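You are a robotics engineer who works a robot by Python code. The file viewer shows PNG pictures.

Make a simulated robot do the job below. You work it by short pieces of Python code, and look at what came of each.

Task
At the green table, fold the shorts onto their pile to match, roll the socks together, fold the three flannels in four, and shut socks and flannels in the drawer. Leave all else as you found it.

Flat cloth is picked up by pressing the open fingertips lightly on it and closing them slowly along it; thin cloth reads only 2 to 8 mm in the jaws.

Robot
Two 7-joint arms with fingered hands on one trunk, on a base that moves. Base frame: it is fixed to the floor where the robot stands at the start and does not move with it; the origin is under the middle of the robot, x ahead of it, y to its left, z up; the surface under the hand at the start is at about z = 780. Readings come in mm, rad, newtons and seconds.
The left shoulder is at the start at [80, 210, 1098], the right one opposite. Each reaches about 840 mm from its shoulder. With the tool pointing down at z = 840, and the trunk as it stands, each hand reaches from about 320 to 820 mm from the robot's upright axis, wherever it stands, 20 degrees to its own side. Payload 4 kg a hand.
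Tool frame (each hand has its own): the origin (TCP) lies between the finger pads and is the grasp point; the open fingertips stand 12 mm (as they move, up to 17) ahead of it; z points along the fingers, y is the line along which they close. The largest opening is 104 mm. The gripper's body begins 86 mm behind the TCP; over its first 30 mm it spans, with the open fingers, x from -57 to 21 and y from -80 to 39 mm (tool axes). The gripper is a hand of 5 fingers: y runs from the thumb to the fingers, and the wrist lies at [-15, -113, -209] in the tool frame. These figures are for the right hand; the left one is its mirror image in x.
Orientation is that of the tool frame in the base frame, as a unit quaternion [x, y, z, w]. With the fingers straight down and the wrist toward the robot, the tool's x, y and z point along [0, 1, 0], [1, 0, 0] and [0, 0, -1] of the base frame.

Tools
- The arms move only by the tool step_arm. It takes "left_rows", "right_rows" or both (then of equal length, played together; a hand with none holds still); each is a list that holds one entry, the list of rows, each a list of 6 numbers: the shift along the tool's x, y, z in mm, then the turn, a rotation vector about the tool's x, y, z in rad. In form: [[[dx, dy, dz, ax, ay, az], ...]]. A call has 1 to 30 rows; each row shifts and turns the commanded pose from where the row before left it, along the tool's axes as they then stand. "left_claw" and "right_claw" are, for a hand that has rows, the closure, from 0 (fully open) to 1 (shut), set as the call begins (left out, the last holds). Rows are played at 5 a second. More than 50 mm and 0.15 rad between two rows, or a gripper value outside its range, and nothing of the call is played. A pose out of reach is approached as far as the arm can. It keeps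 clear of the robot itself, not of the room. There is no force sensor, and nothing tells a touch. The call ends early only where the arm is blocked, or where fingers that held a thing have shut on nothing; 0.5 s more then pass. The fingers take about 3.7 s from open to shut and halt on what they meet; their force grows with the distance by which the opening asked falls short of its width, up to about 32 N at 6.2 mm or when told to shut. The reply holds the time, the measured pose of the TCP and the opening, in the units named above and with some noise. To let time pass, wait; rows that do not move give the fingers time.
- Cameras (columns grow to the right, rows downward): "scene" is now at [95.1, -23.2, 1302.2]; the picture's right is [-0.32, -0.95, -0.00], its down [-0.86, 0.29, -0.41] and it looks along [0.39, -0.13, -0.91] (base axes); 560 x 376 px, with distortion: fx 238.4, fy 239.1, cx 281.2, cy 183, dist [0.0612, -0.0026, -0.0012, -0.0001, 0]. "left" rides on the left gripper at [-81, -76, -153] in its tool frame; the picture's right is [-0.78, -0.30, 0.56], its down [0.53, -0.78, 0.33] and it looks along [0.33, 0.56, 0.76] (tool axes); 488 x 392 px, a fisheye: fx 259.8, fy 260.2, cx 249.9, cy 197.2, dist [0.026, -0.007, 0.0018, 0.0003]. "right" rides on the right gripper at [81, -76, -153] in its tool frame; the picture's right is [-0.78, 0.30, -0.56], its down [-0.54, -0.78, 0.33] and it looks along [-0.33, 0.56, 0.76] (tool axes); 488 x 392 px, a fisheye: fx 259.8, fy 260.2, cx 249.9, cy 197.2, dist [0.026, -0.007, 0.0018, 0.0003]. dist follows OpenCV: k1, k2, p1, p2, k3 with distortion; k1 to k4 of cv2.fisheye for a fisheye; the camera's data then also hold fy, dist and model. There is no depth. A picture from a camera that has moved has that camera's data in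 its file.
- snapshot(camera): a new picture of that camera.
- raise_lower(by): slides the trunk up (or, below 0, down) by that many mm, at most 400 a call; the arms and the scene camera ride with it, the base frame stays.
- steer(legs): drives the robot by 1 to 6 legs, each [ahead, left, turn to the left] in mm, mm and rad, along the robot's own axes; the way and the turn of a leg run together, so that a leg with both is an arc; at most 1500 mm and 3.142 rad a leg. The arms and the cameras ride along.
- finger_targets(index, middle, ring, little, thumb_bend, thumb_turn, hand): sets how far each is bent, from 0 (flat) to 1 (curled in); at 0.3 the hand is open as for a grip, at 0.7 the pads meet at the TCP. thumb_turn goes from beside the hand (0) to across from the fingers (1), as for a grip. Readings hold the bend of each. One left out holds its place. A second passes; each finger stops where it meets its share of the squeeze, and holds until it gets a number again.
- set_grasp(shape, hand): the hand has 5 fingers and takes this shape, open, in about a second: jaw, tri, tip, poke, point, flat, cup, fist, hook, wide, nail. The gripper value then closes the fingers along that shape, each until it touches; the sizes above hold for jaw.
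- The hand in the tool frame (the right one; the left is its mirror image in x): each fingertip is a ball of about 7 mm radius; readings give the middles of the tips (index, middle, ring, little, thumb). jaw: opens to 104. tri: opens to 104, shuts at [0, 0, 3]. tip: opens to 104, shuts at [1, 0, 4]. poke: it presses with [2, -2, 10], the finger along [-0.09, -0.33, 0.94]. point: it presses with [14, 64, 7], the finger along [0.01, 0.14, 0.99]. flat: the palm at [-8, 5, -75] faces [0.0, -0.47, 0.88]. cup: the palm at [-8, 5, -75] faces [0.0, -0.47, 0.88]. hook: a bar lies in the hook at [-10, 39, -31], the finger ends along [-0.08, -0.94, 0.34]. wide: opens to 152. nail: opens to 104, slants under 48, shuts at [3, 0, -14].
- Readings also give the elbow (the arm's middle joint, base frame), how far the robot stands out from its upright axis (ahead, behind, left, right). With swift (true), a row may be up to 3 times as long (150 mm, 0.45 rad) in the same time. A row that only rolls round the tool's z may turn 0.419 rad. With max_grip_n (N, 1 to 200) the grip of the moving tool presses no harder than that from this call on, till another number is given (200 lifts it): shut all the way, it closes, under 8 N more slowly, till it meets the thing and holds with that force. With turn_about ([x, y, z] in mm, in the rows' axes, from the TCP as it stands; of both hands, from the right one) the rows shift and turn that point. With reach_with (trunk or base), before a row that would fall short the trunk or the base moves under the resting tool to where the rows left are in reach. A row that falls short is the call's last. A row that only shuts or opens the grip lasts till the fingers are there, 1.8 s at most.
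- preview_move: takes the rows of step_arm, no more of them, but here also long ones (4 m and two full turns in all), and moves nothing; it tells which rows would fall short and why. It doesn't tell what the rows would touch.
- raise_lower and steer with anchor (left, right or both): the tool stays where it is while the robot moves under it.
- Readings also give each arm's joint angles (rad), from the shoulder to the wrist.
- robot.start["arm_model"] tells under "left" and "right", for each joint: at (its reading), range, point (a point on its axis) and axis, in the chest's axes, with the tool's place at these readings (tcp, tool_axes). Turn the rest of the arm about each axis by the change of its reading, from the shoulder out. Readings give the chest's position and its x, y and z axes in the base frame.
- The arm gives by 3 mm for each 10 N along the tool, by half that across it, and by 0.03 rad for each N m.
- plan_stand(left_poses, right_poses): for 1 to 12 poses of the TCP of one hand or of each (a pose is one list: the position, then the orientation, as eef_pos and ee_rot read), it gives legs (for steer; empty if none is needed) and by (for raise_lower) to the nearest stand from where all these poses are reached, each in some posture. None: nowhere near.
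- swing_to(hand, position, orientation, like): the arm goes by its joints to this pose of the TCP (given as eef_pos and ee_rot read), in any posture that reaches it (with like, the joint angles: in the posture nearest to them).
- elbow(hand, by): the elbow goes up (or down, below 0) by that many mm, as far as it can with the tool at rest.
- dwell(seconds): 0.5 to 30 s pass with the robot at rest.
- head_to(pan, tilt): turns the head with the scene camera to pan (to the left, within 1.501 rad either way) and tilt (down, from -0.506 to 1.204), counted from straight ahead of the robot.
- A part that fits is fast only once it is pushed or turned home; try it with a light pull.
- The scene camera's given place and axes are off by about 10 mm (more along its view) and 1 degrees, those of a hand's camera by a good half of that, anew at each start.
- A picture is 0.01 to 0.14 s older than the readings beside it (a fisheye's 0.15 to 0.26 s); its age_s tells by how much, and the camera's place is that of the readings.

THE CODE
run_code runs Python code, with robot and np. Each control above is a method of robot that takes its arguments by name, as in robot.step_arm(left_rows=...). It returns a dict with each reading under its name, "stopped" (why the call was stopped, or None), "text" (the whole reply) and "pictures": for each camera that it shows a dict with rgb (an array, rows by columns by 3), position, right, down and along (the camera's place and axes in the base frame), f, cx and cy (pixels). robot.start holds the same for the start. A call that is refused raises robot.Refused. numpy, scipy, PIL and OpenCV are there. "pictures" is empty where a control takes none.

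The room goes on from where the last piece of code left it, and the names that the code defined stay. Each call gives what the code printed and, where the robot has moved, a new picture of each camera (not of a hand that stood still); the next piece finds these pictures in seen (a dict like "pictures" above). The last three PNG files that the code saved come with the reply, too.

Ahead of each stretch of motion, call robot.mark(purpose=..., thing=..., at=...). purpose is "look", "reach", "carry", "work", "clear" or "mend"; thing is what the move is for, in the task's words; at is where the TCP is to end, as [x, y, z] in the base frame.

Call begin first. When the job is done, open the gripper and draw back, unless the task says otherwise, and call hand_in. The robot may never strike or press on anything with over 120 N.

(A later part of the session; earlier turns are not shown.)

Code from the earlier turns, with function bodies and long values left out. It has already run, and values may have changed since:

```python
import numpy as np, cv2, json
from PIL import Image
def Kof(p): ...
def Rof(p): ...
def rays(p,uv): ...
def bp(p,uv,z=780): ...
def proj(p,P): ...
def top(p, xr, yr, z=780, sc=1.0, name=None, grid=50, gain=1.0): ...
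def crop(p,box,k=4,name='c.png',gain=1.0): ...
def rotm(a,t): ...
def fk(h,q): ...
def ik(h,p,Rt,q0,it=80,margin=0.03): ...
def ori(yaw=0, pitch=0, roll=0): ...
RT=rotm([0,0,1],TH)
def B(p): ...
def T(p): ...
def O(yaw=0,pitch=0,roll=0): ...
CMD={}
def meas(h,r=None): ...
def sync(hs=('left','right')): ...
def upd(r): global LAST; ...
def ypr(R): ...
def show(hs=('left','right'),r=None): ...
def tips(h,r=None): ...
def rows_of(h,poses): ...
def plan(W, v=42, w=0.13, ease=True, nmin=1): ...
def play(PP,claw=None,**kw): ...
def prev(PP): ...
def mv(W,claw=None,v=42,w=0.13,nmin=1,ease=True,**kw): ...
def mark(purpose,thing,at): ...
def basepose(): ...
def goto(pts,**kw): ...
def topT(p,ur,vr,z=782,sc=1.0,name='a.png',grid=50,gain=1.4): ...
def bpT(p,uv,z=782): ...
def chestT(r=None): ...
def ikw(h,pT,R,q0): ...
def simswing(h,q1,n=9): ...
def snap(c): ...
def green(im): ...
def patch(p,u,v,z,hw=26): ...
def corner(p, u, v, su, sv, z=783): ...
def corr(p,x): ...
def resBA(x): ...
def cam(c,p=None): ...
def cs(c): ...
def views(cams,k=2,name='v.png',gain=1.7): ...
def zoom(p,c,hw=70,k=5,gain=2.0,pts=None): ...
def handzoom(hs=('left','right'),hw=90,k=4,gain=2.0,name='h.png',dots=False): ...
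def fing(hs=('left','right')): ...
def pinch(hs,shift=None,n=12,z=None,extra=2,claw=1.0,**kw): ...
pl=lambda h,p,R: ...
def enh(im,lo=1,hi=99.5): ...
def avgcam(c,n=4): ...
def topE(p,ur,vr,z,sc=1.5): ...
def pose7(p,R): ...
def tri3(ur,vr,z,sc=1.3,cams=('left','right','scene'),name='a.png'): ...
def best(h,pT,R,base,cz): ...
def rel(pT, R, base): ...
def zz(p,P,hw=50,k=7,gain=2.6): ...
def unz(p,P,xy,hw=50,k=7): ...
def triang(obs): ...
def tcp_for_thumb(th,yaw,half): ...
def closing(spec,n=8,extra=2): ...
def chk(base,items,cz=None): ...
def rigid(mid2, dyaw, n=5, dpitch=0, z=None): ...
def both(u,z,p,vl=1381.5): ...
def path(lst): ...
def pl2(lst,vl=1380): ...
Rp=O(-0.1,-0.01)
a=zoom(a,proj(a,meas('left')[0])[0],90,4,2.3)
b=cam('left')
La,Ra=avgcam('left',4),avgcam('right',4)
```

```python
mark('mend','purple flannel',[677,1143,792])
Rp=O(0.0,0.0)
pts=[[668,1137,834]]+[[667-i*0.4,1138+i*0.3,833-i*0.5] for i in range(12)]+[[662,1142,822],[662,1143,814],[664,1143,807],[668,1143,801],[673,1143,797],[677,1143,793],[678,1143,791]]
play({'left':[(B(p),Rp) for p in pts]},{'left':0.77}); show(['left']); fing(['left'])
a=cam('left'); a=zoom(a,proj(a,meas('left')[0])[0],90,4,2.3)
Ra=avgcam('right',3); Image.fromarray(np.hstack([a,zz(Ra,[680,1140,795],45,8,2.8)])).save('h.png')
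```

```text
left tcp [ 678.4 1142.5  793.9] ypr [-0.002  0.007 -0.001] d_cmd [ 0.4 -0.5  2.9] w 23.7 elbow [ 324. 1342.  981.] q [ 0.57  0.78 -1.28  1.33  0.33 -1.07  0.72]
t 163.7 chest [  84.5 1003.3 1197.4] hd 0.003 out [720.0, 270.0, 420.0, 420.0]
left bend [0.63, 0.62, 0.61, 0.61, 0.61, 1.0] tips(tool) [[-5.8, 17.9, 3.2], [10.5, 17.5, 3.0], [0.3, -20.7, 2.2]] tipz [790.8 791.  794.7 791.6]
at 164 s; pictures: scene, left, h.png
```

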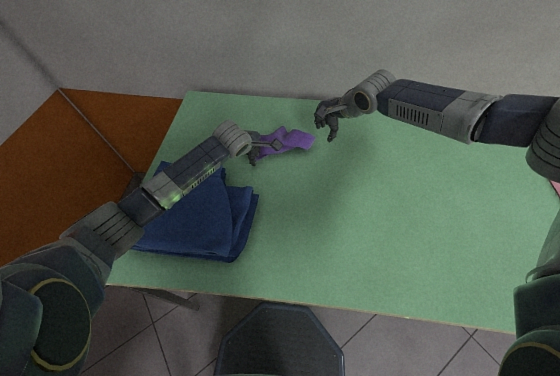

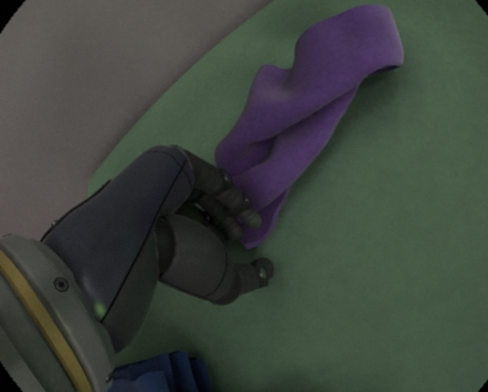

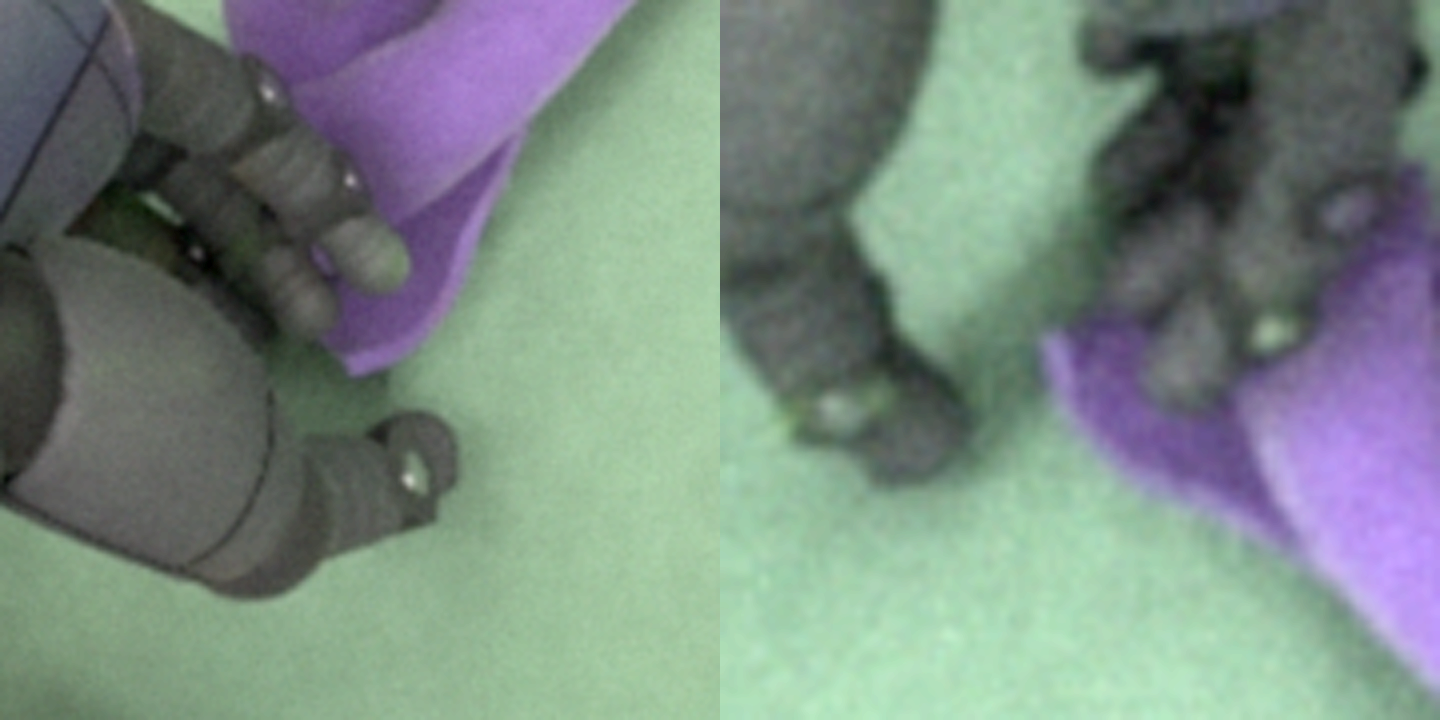

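```python
mark('mend','purple flannel',[660,1141,792])
Rq=O(0,-0.08)
play({'left':[(B(p),Rq) for p in [[675,1143,793],[668,1143,793],[659,1143,793],[650,1143,793],[645,1143,793],[645,1143,800],[646,1143,810]]]})
La,Ra=avgcam('left',3),avgcam('right',3)
Image.fromarray(np.hstack([zz(Ra,[670,1140,795],45,8,2.8),zz(La,[670,1140,795],60,6,2.4)])).save('a.png')
Image.fromarray(np.hstack([topT(p,(610,760),(1060,1200),z=784,sc=3,name=None,grid=25,gain=2.3) for p in (La,Ra)])).save('b.png')
```

```text
at 165 s; pictures: scene, left, a.png, b.png
```

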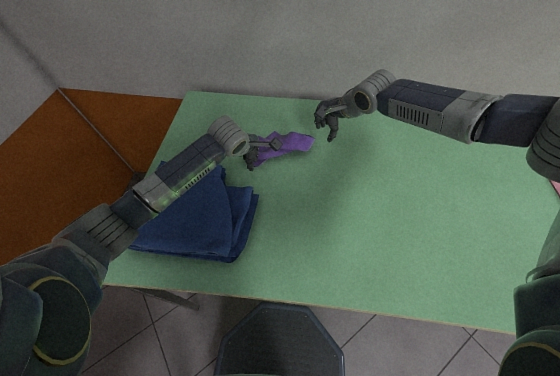

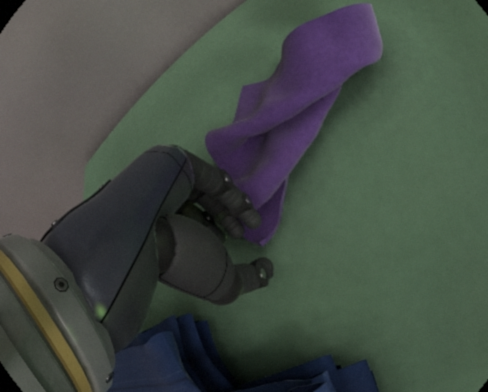

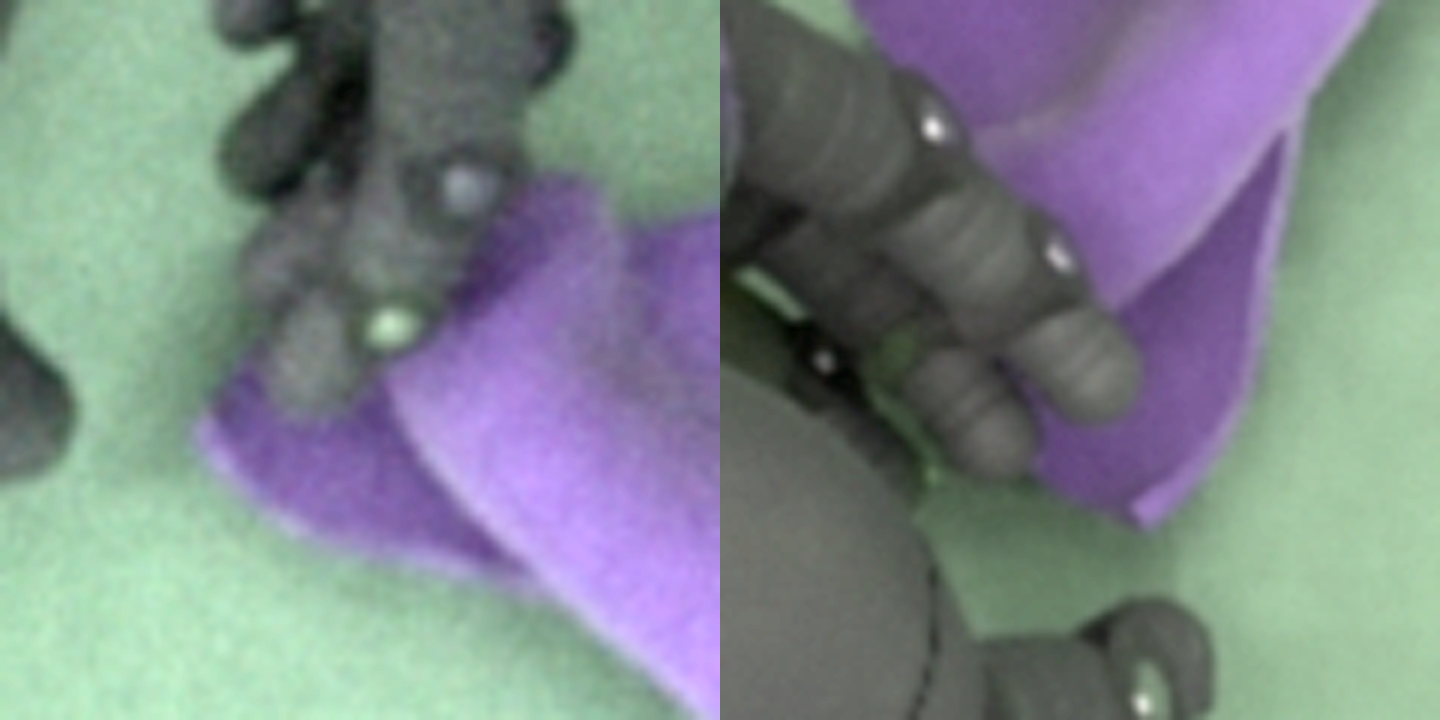

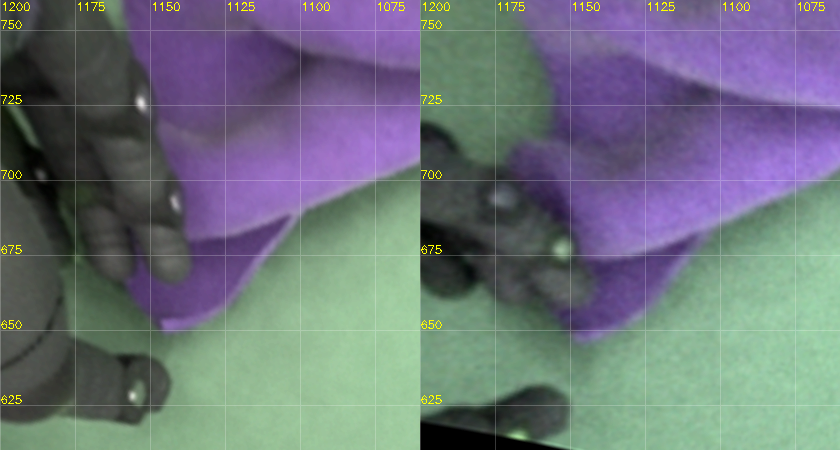

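```python
mark('mend','purple flannel',[645,1142,792])
play({'left':[(B(p),Rp) for p in [[652,1142,811],[656,1142,808],[656,1142,800],[655,1142,791]]]}); show(['left'])
a=cam('left'); a=zoom(a,proj(a,meas('left')[0])[0],60,6,2.3)
pinch(['left'],-8,n=5,extra=2); show(['left']); fing(['left'])
b=cam('left'); Image.fromarray(np.hstack([a,zoom(b,proj(b,meas('left')[0])[0],60,6,2.3)])).save('h.png')
Ra=avgcam('right',3); Image.fromarray(zz(Ra,[660,1140,795],45,8,2.8)).save('a.png')
```

```text
left tcp [ 656.  1141.4  794.2] ypr [-0.005  0.006  0.003] d_cmd [ 1.  -0.6  3.2] w 22.9 elbow [ 308. 1346.  971.] q [ 0.63  0.73 -1.31  1.42  0.29 -1.12  0.72]
t 166.7 chest [  84.4 1003.1 1197.4] hd 0.003 out [720.0, 270.0, 420.0, 420.0]
left tcp [ 647.1 1141.2  793.8] ypr [-0.002 -0.     0.003] d_cmd [ 0.1 -0.8  2.8] w 0.0 elbow [ 302. 1346.  967.] q [ 0.65  0.71 -1.32  1.45  0.27 -1.13  0.72]
t 168.6 chest [  84.3 1003.4 1197.2] hd 0.003 out [720.0, 270.0, 420.0, 420.0]
left bend [0.7, 0.72, 0.72, 0.72, 0.7, 1.0] tips(tool) [[-6.3, 0.8, 4.5], [8.7, -0.5, 2.6], [1.4, -0.4, 2.6]] tipz [789.3 791.2 793.  791.2]
at 169 s; pictures: scene, left, h.png, a.png
```

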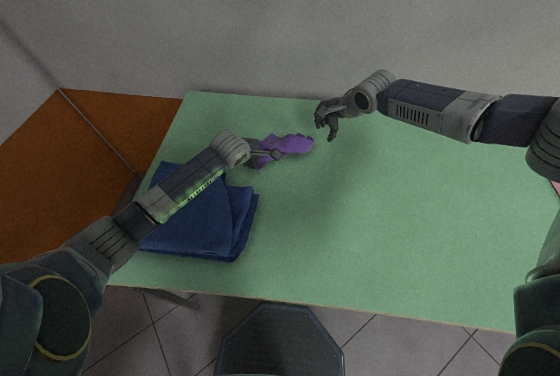

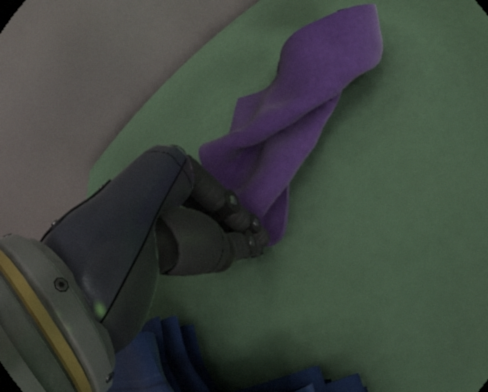

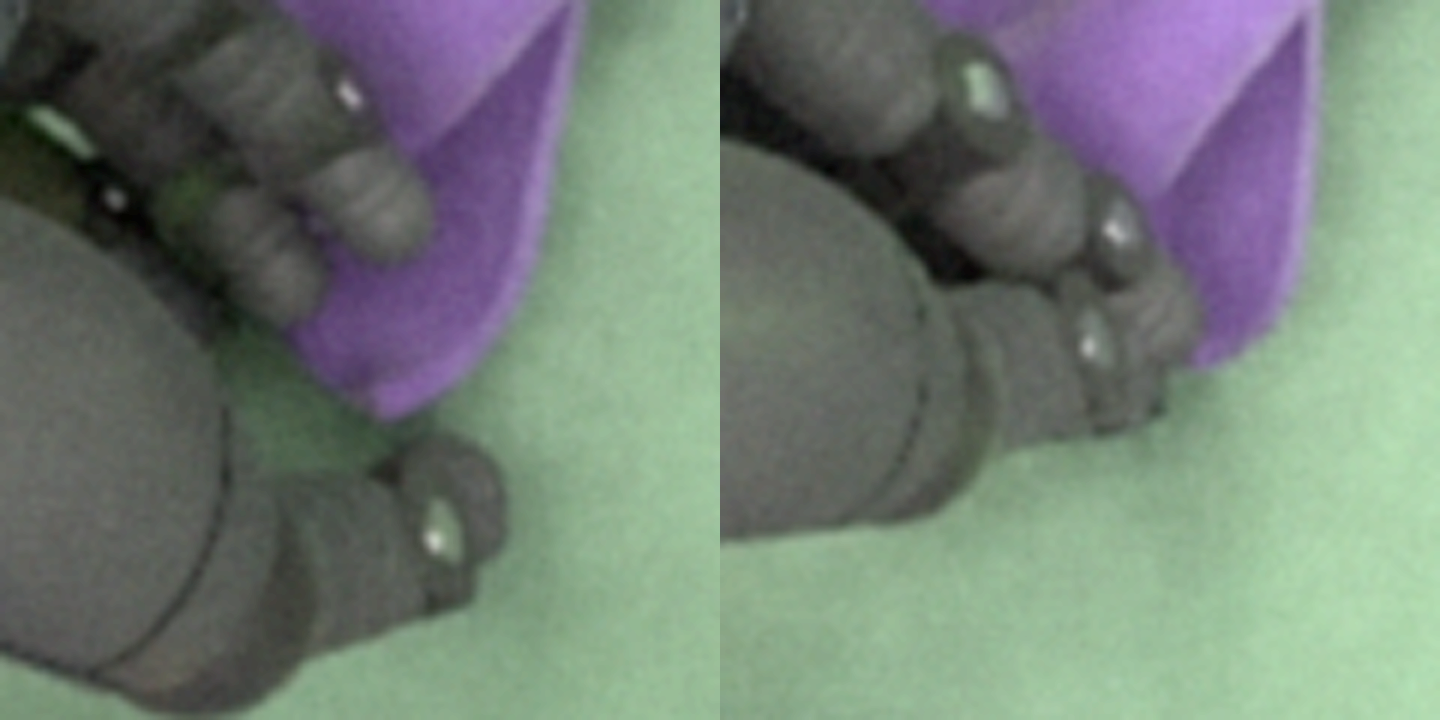

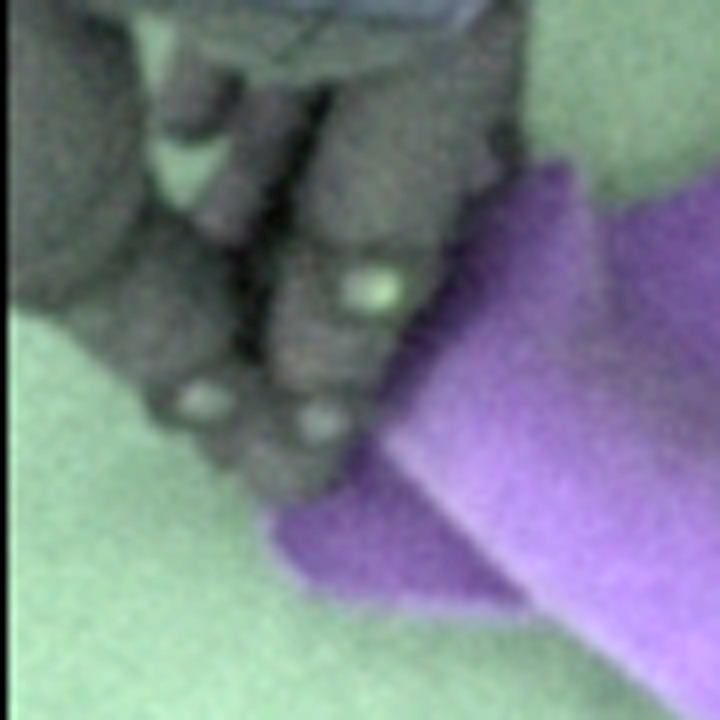

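```python
mark('mend','purple flannel',[670,1138,792])
play({'left':[(B(p),Rp) for p in [[647,1141,797],[647,1141,806],[649,1141,818],[654,1140,830],[661,1139,838],[668,1138,842],[672,1138,842],[674,1138,840],[675,1138,838],[675,1138,836]]]},{'left':0.5}); show(['left'])
La,Ra=avgcam('left',3),avgcam('right',3)
Image.fromarray(np.hstack([topT(p,(610,780),(1060,1200),z=z,sc=2.4,name=None,grid=25,gain=2.3) for z in (784,800) for p in (La,Ra)])).save('b.png')
```

```text
left tcp [ 675.4 1137.6  835.4] ypr [-0.002 -0.     0.003] d_cmd [ 0.4 -0.4 -0.6] w 49.4 elbow [ 335. 1346.  991.] q [ 0.56  0.83 -1.23  1.42  0.37 -1.2   0.71]
t 171.0 chest [  85.6 1003.5 1196.9] hd 0.003 out [720.0, 270.0, 420.0, 420.0]
at 171 s; pictures: scene, left, b.png
```

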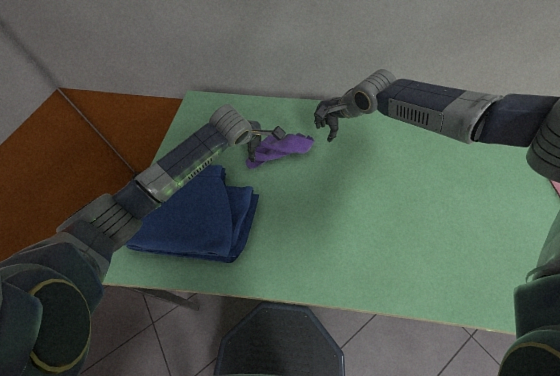

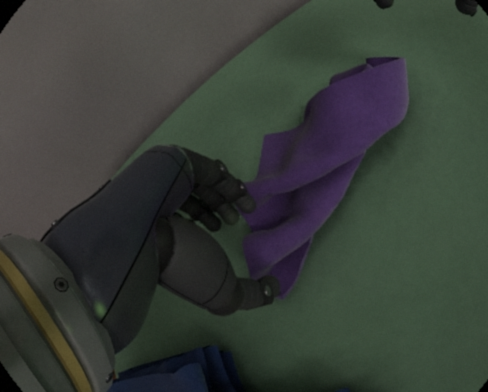

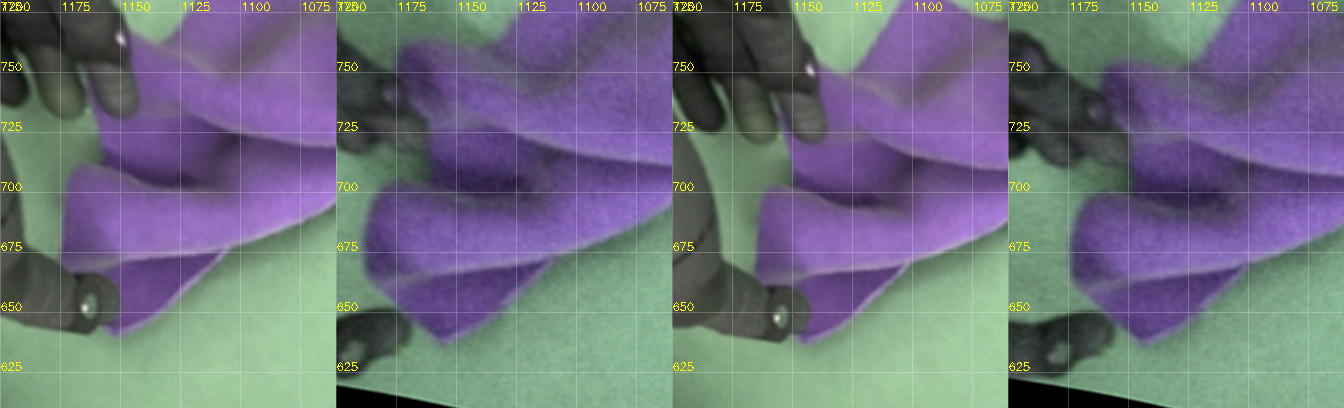

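```python
mark('mend','purple flannel',[670,1143,792])
play({'left':[(B(p),Rp) for p in [[674,1141,826],[673,1143,813],[673,1143,801],[673,1143,792]]]},{'left':0.55})
pinch(['left'],-4,n=8,extra=3); show(['left']); fing(['left'])
mark('carry','purple flannel',[660,1130,860])
mv({'left':[([665,1138,830],Rp),([660,1130,865],Rp)]},v=18); show(['left'])
La,Ra=avgcam('left',3),avgcam('right',3); views([La,Ra],k=1.6,gain=2.2)
```

```text
left tcp [ 670.5 1142.3  794.5] ypr [-0.002  0.004  0.002] d_cmd [ 1.5 -0.7  2.5] w 0.0 elbow [ 319. 1344.  976.] q [ 0.59  0.76 -1.28  1.37  0.31 -1.1   0.72]
t 176.6 chest [  85.1 1003.3 1196.4] hd 0.003 out [720.0, 270.0, 420.0, 420.0]
left bend [0.7, 0.71, 0.72, 0.72, 0.69, 1.0] tips(tool) [[-5.6, 5.7, 4.2], [12.9, 3.2, 2.8], [-0.5, -10.1, 3.4]] tipz [790.3 791.7 794.1 791.1]
left tcp [ 660.  1129.8  864.8] ypr [-0.002 -0.     0.003] d_cmd [ 0.  -0.2 -0.2] w 0.0 elbow [ 339. 1350.  996.] q [ 0.57  0.86 -1.23  1.52  0.39 -1.31  0.74]
t 178.2 chest [  85.6 1003.5 1196.3] hd 0.003 out [720.0, 270.0, 420.0, 420.0]
at 179 s; pictures: scene, left, v.png
```

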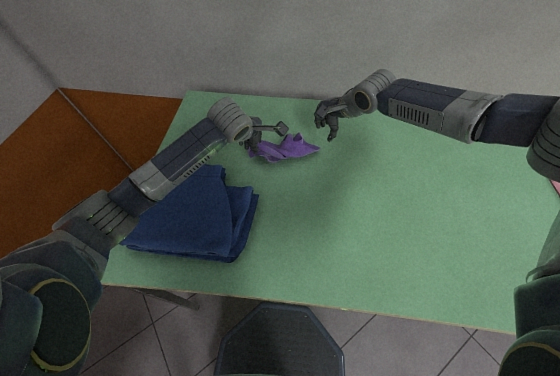

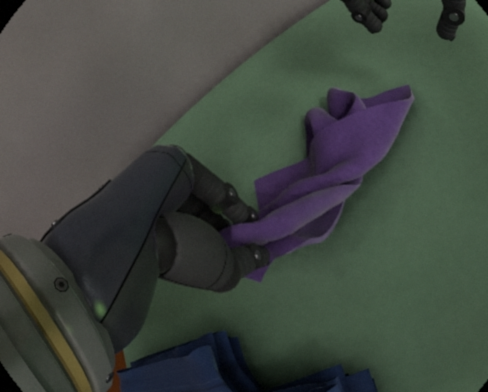

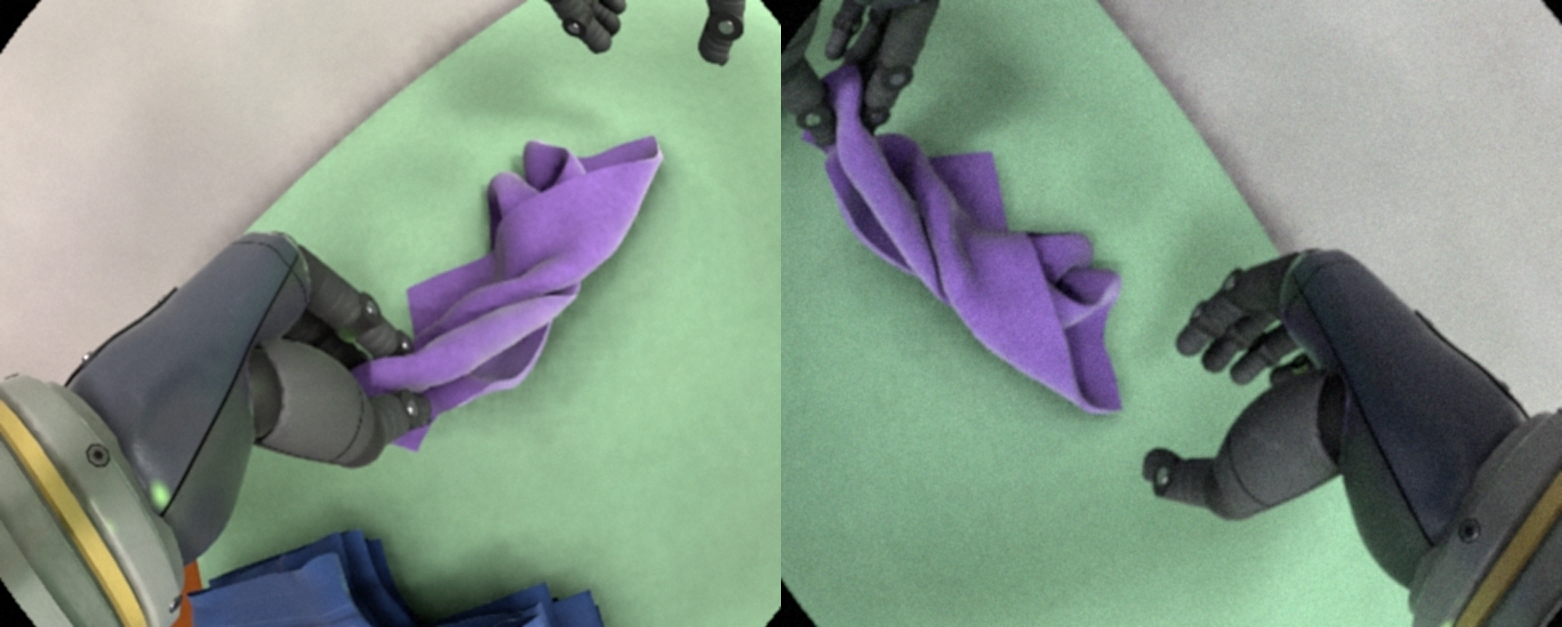

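```python
print('B',triang([(La,(255,180)),(Ra,(132.5,95.5))]))
print('C',triang([(La,(409,85)),(Ra,(212.5,255.5))]))
Sa=avgcam('scene',3)
Image.fromarray(np.hstack([topT(p,(620,850),(900,1200),z=784,sc=2.2,name=None,grid=25,gain=2.3) for p in (La,Ra)])).save('b.png')
```

```text
B (array([ 768.1, 1135.6,  785.8]), [0.5, 0.5])
C (array([752.2, 927.7, 784.9]), [0.1, 0.0])
at 179 s; pictures: b.png
```

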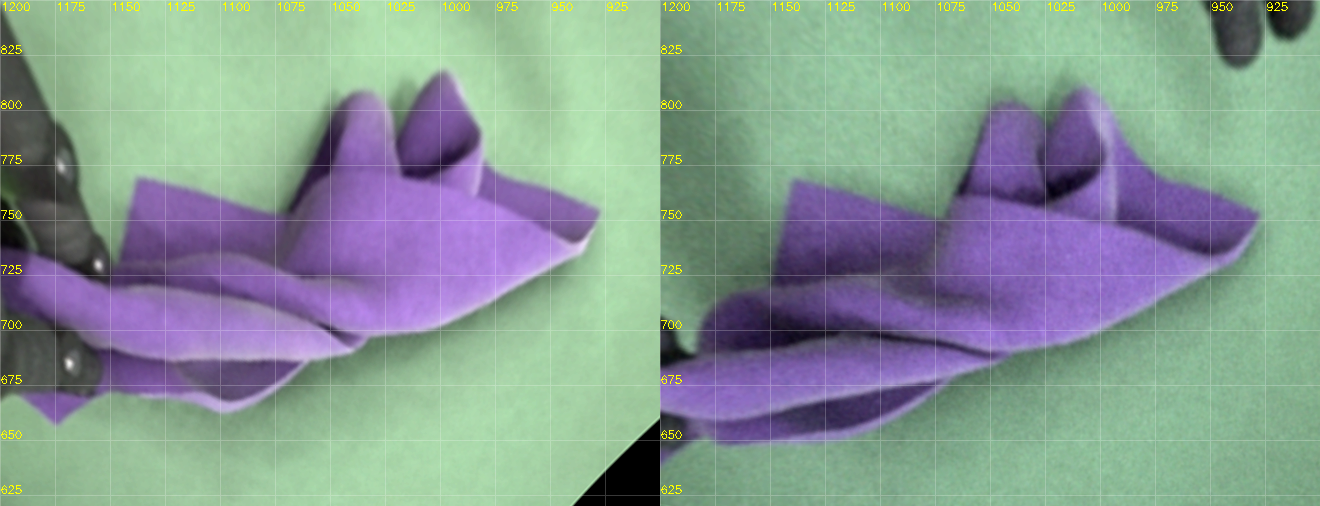

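```python
mark('carry','purple flannel',[560,680,1140])
PP=plan({'left':[([650,1110,930],O(0)),([610,1080,1010],O(0))],'right':[([690,850,880],O(0.4,0,0.2)),([600,790,860],O(0.2,0,0.5))]},v=26)
if prev(PP):
    play(PP); upd(robot.raise_lower(by=130)); sync()
    r=goto([(40,620,0.0)]); show()
    upd(robot.head_to(pan=0.0,tilt=0.85))
    Sa,La,Ra=avgcam('scene',4),avgcam('left',3),avgcam('right',3); views([La,Ra],k=1.6,gain=2.2)
    Image.fromarray(zz(Sa,T(meas('left')[0])-[0,0,160],80,6,2.2)).save('a.png')
```

```text
every row is in reach
left tcp [ 565.4  702.2 1139.3] ypr [-0.002  0.001  0.007] d_cmd [0. 0. 0.] w 0.0 elbow [ 355.  956. 1186.] q [ 0.39  1.12 -1.05  1.75  0.56 -1.76  0.89]
right tcp [555.7 412.3 988.9] ypr [0.202 0.004 0.504] d_cmd [0. 0. 0.] w 46.3 elbow [ 213.  142. 1253.] q [ 1.18  1.3  -1.88  1.53  1.76 -0.54  0.1 ]
t 186.9 chest [  40.1  622.1 1326.3] hd 0.003 out [590.0, 270.0, 400.0, 560.0]
at 194 s; pictures: scene, right, left, v.png, a.png
```

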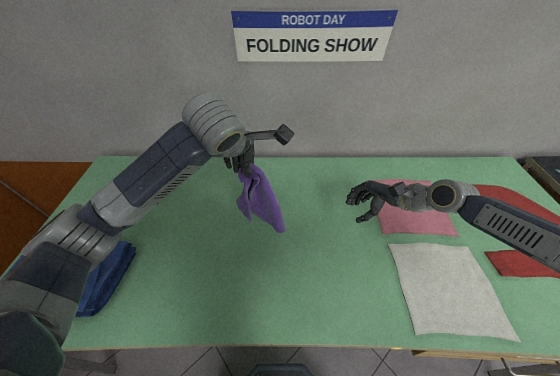

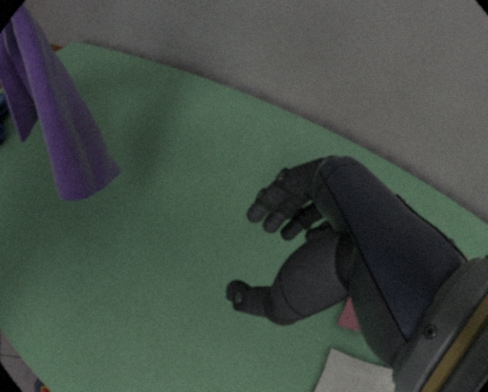

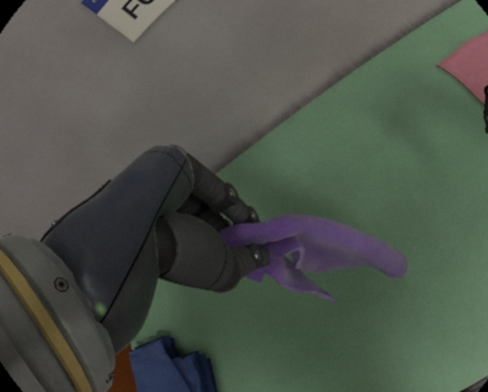

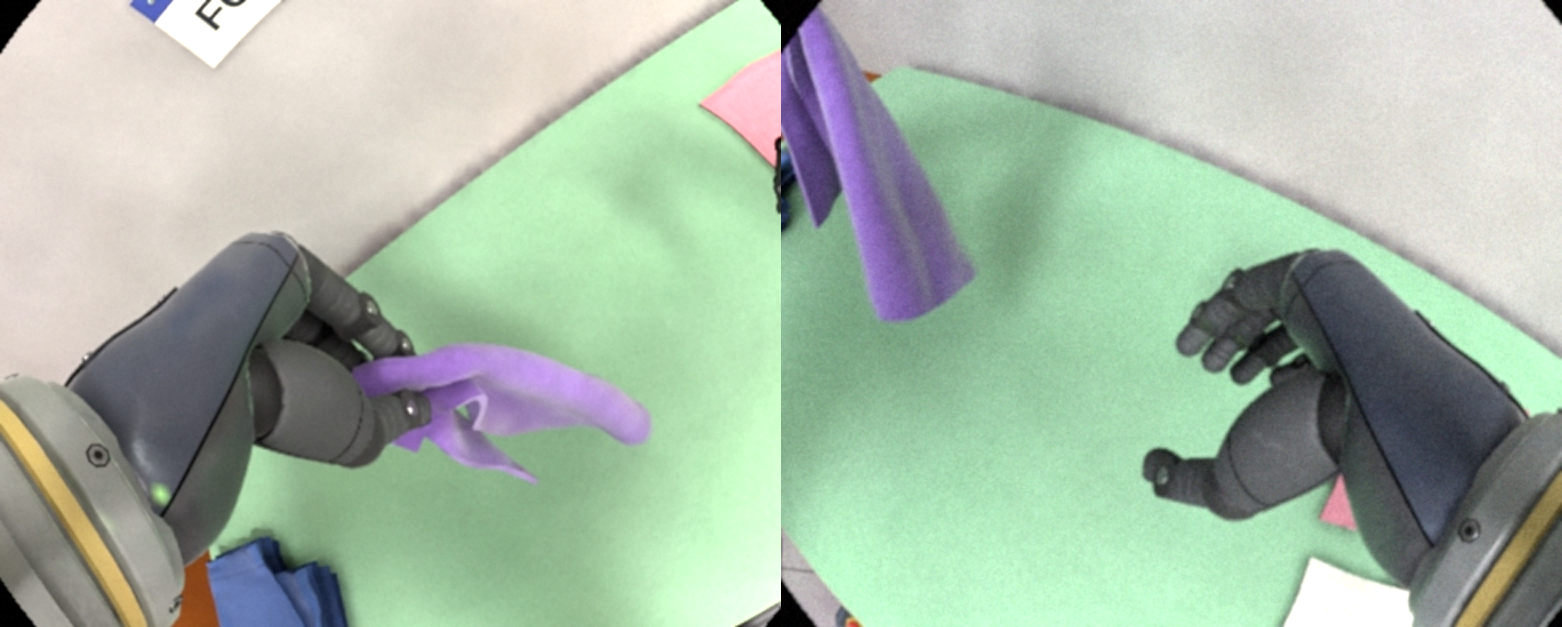

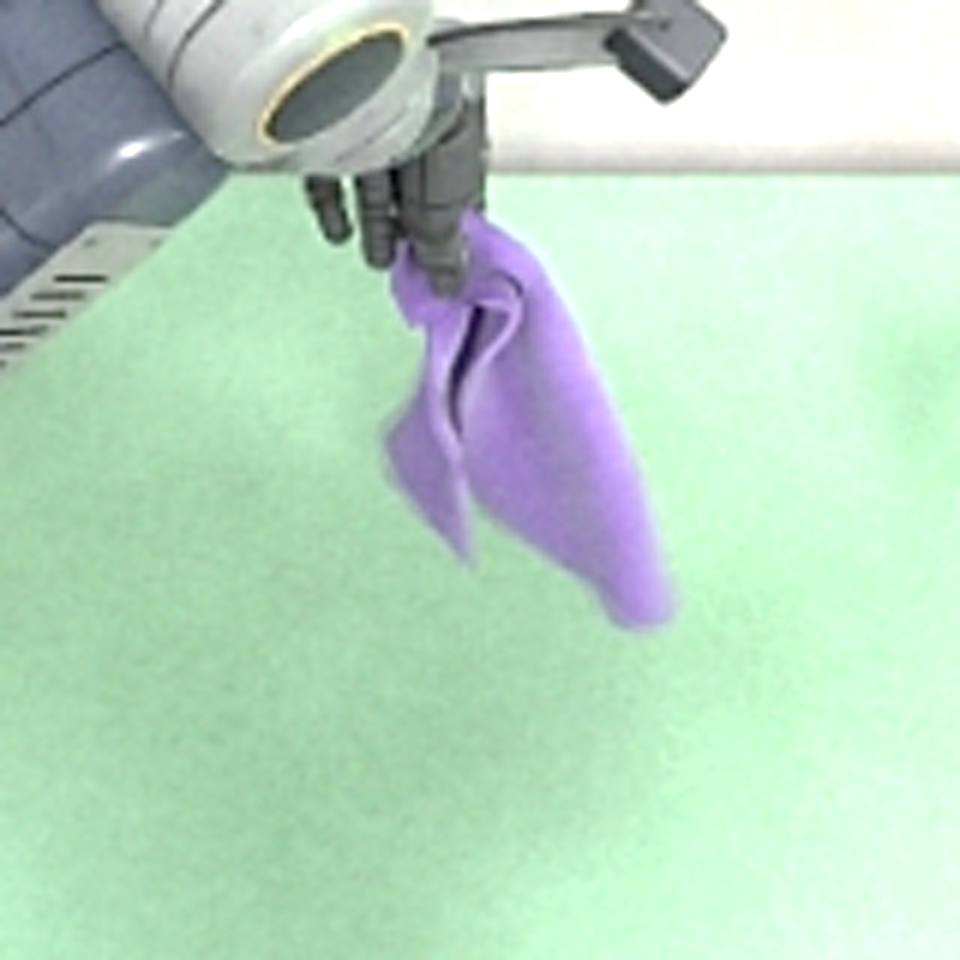

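```python
Pz=T(meas('left')[0])-[0,0,160]
Sa,La,Ra=avgcam('scene',4),avgcam('left',4),avgcam('right',4)
print('D',triang([(La,(335,301)),(Ra,(23.5,141)),(Sa,unz(Sa,Pz,(471,565),80,6))]))
print('low1',triang([(La,(400,277)),(Ra,(70,200)),(Sa,unz(Sa,Pz,(640,630),80,6))]))
print('low2',triang([(La,(405,260)),(Ra,(121,170)),(Sa,unz(Sa,Pz,(678,600),80,6))]))
print('A',triang([(La,(261,281)),(Sa,unz(Sa,Pz,(412,328),80,6))]))
print('side',triang([(La,(290,290)),(Sa,unz(Sa,Pz,(382,445),80,6))]))
Image.fromarray(np.hstack([zoom(La,(320,255),95,4,2.3),zoom(Ra,(70,105),105,4,2.8)[:760]])).save('a.png')
```

```text
D (array([520.2, 706.8, 979.6]), [0.2, 0.1, 0.1])
low1 (array([514.2, 627.2, 926.7]), [2.1, 1.4, 0.9])
low2 (array([550.8, 606.6, 918.9]), [16.5, 27.5, 3.8])
A (array([ 545.8,  719.3, 1115. ]), [1.6, 0.5])
side (array([ 549.8,  740.4, 1027.7]), [5.1, 2.1])
at 194 s; pictures: a.png
```

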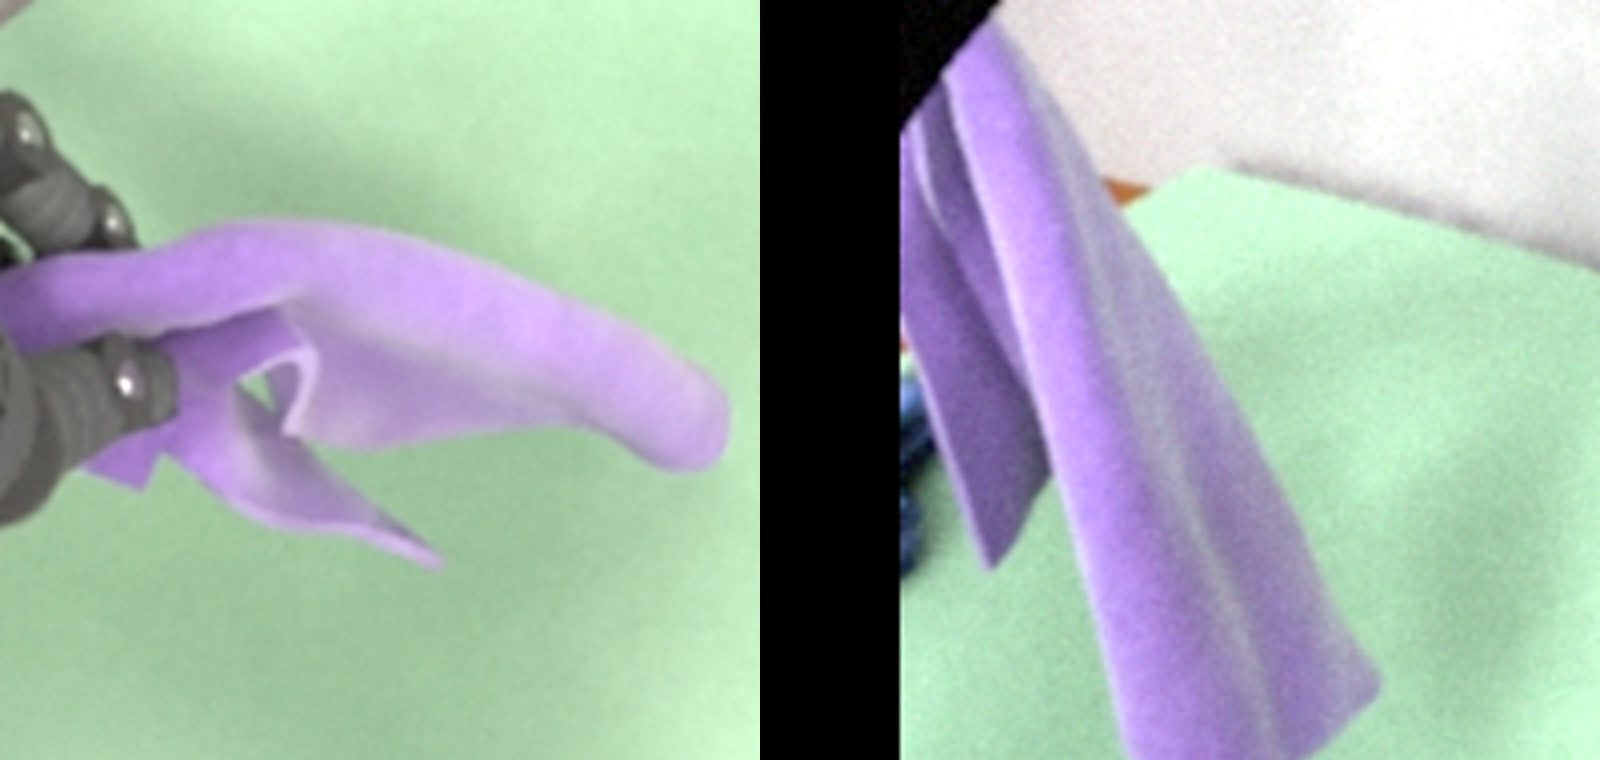

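```python
def pmask(p):
    f=cv2.GaussianBlur(p['rgb'].astype(np.float32),(0,0),0.7)+2
    return (f[...,2]-f[...,1])/f.sum(-1)>0.06
G=T(meas('left')[0])
d=rays(Ra,[(121,170)])[0]
for t in range(250,460,20):
    X=Ra['position']+d*t; ins=[bool(pmask(p)[tuple(np.round(proj(p,X)[0][::-1]).astype(int))]) for p in (La,Sa)]
    print(np.round(T(X)),round(np.linalg.norm(T(X)-G)),ins)
# visual hull
g=np.mgrid[470:660:3,590:790:3,800:1160:3].reshape(3,-1).T.astype(float); keep=np.ones(len(g),bool)
for p in (La,Ra,Sa):
    uv=np.round(proj(p,g@RT.T)).astype(int); H,W=p['rgb'].shape[:2]; inn=(uv[:,0]>=0)&(uv[:,0]<W)&(uv[:,1]>=0)&(uv[:,1]<H)
    m=pmask(p)|(p['rgb'].max(-1)<45); k=np.ones(len(g),bool); k[inn]=m[uv[inn,1],uv[inn,0]]; keep&=k
g=g[keep]
ims=[]
for z in (890,920,950,980,995,1010,1040,1070):
    im=np.zeros((380,400,3),np.uint8); s=g[np.abs(g[:,2]-z)<2]
    for q in s: cv2.circle(im,(int((790-q[1])*2),int((660-q[0])*2)),3,(200,120,255),-1)
    for u in range(500,660,50):
        for v in range(600,790,50): cv2.putText(im,f'.{u},{v}',((790-v)*2,(660-u)*2),0,0.3,(255,255,0),1)
    cv2.putText(im,str(z),(5,15),0,0.6,(255,255,255),1); ims.append(im)
Image.fromarray(np.vstack([np.hstack(ims[:4]),np.hstack(ims[4:])])).save('a.png')
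```

```text
[559. 553. 983.] 218 [False, False]
[565. 565. 968.] 220 [False, False]
[571. 578. 954.] 225 [False, False]
[577. 590. 939.] 230 [False, False]
[584. 602. 925.] 238 [False, False]
[590. 615. 910.] 247 [False, False]
[596. 627. 896.] 257 [False, True]
[602. 639. 881.] 268 [False, True]
[608. 652. 867.] 280 [True, True]
[614. 664. 852.] 293 [True, True]
[620. 676. 838.] 307 [True, True]
at 194 s; pictures: a.png
```

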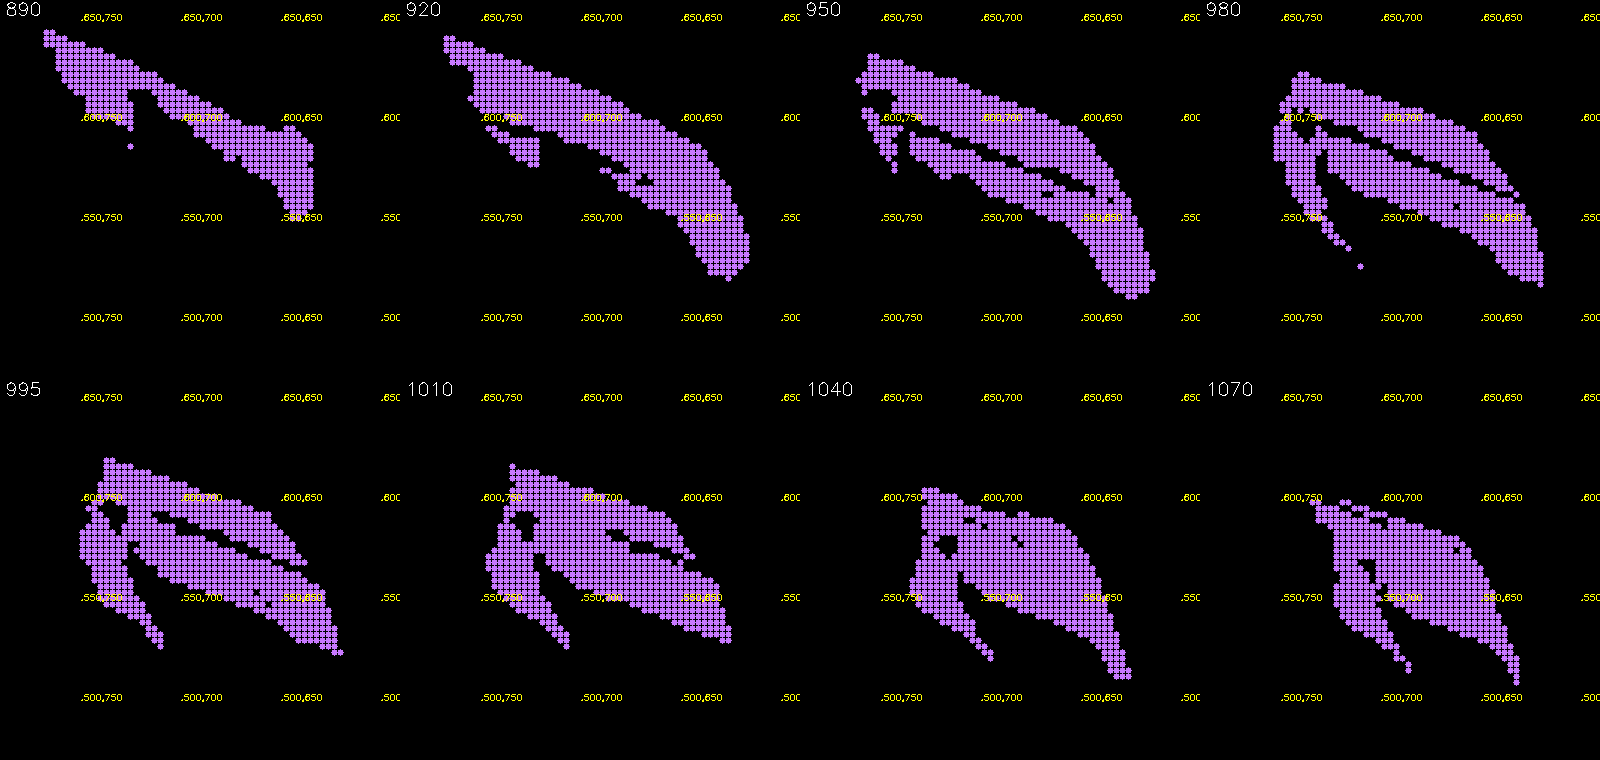

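```python
dy=0.45; G0=T(CMD['left'][0]); G1=np.array([600,655,1140.]); D=rotm([0,0,1],dy)
tgt=G1+D@(np.array([537,716,995.])-G0); Rg=O(-0.985+dy,0,1.0); zt=T(Rg[:,2]); print(tgt,zt)
pre=tgt-75*zt
PP=plan({'left':[((G0+G1)/2,O(dy/2)),(G1,O(dy))],'right':[([480,500,1015],O(-0.2,0,0.8)),(pre,Rg)]},v=28,w=0.09)
PP2=plan({'left':[((G0+G1)/2,O(dy/2)),(G1,O(dy)),(G1+[0,0,.1],O(dy))],'right':[([480,500,1015],O(-0.2,0,0.8)),(pre,Rg),(tgt,Rg)]},v=28,w=0.09)
if prev(PP2):
    mark('reach','purple flannel',tgt)
    play(PP); show()
    Sa,La,Ra=avgcam('scene',4),avgcam('left',4),avgcam('right',4); views([La,Ra],k=1.6,gain=2.2)
    Pz=G1-[0,0,140]; Image.fromarray(zz(Sa,Pz,80,6,2.2)).save('a.png')
```

```text
[568.44009137 655.08174701 995.7       ] [ 0.42901644  0.72389109 -0.54030231]
every row is in reach
left tcp [ 600.7  657.6 1140. ] ypr [ 0.45  -0.006 -0.002] d_cmd [0.7 2.6 0. ] w 0.0 elbow [ 393.  872. 1213.] q [ 0.06  1.22 -1.02  1.41  0.39 -1.93  1.3 ]
right tcp [ 536.7  604.  1035.7] ypr [-0.531  0.004  0.996] d_cmd [ 0.5  3.2 -0.5] w 46.3 elbow [ 103.  355. 1033.] q [ 1.52  0.18 -2.    1.94 -0.14 -0.77  1.53]
t 196.6 chest [  40.5  627.5 1326.4] hd 0.003 out [610.0, 270.0, 310.0, 340.0]
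at 200 s; pictures: scene, right, left, v.png, a.png
```

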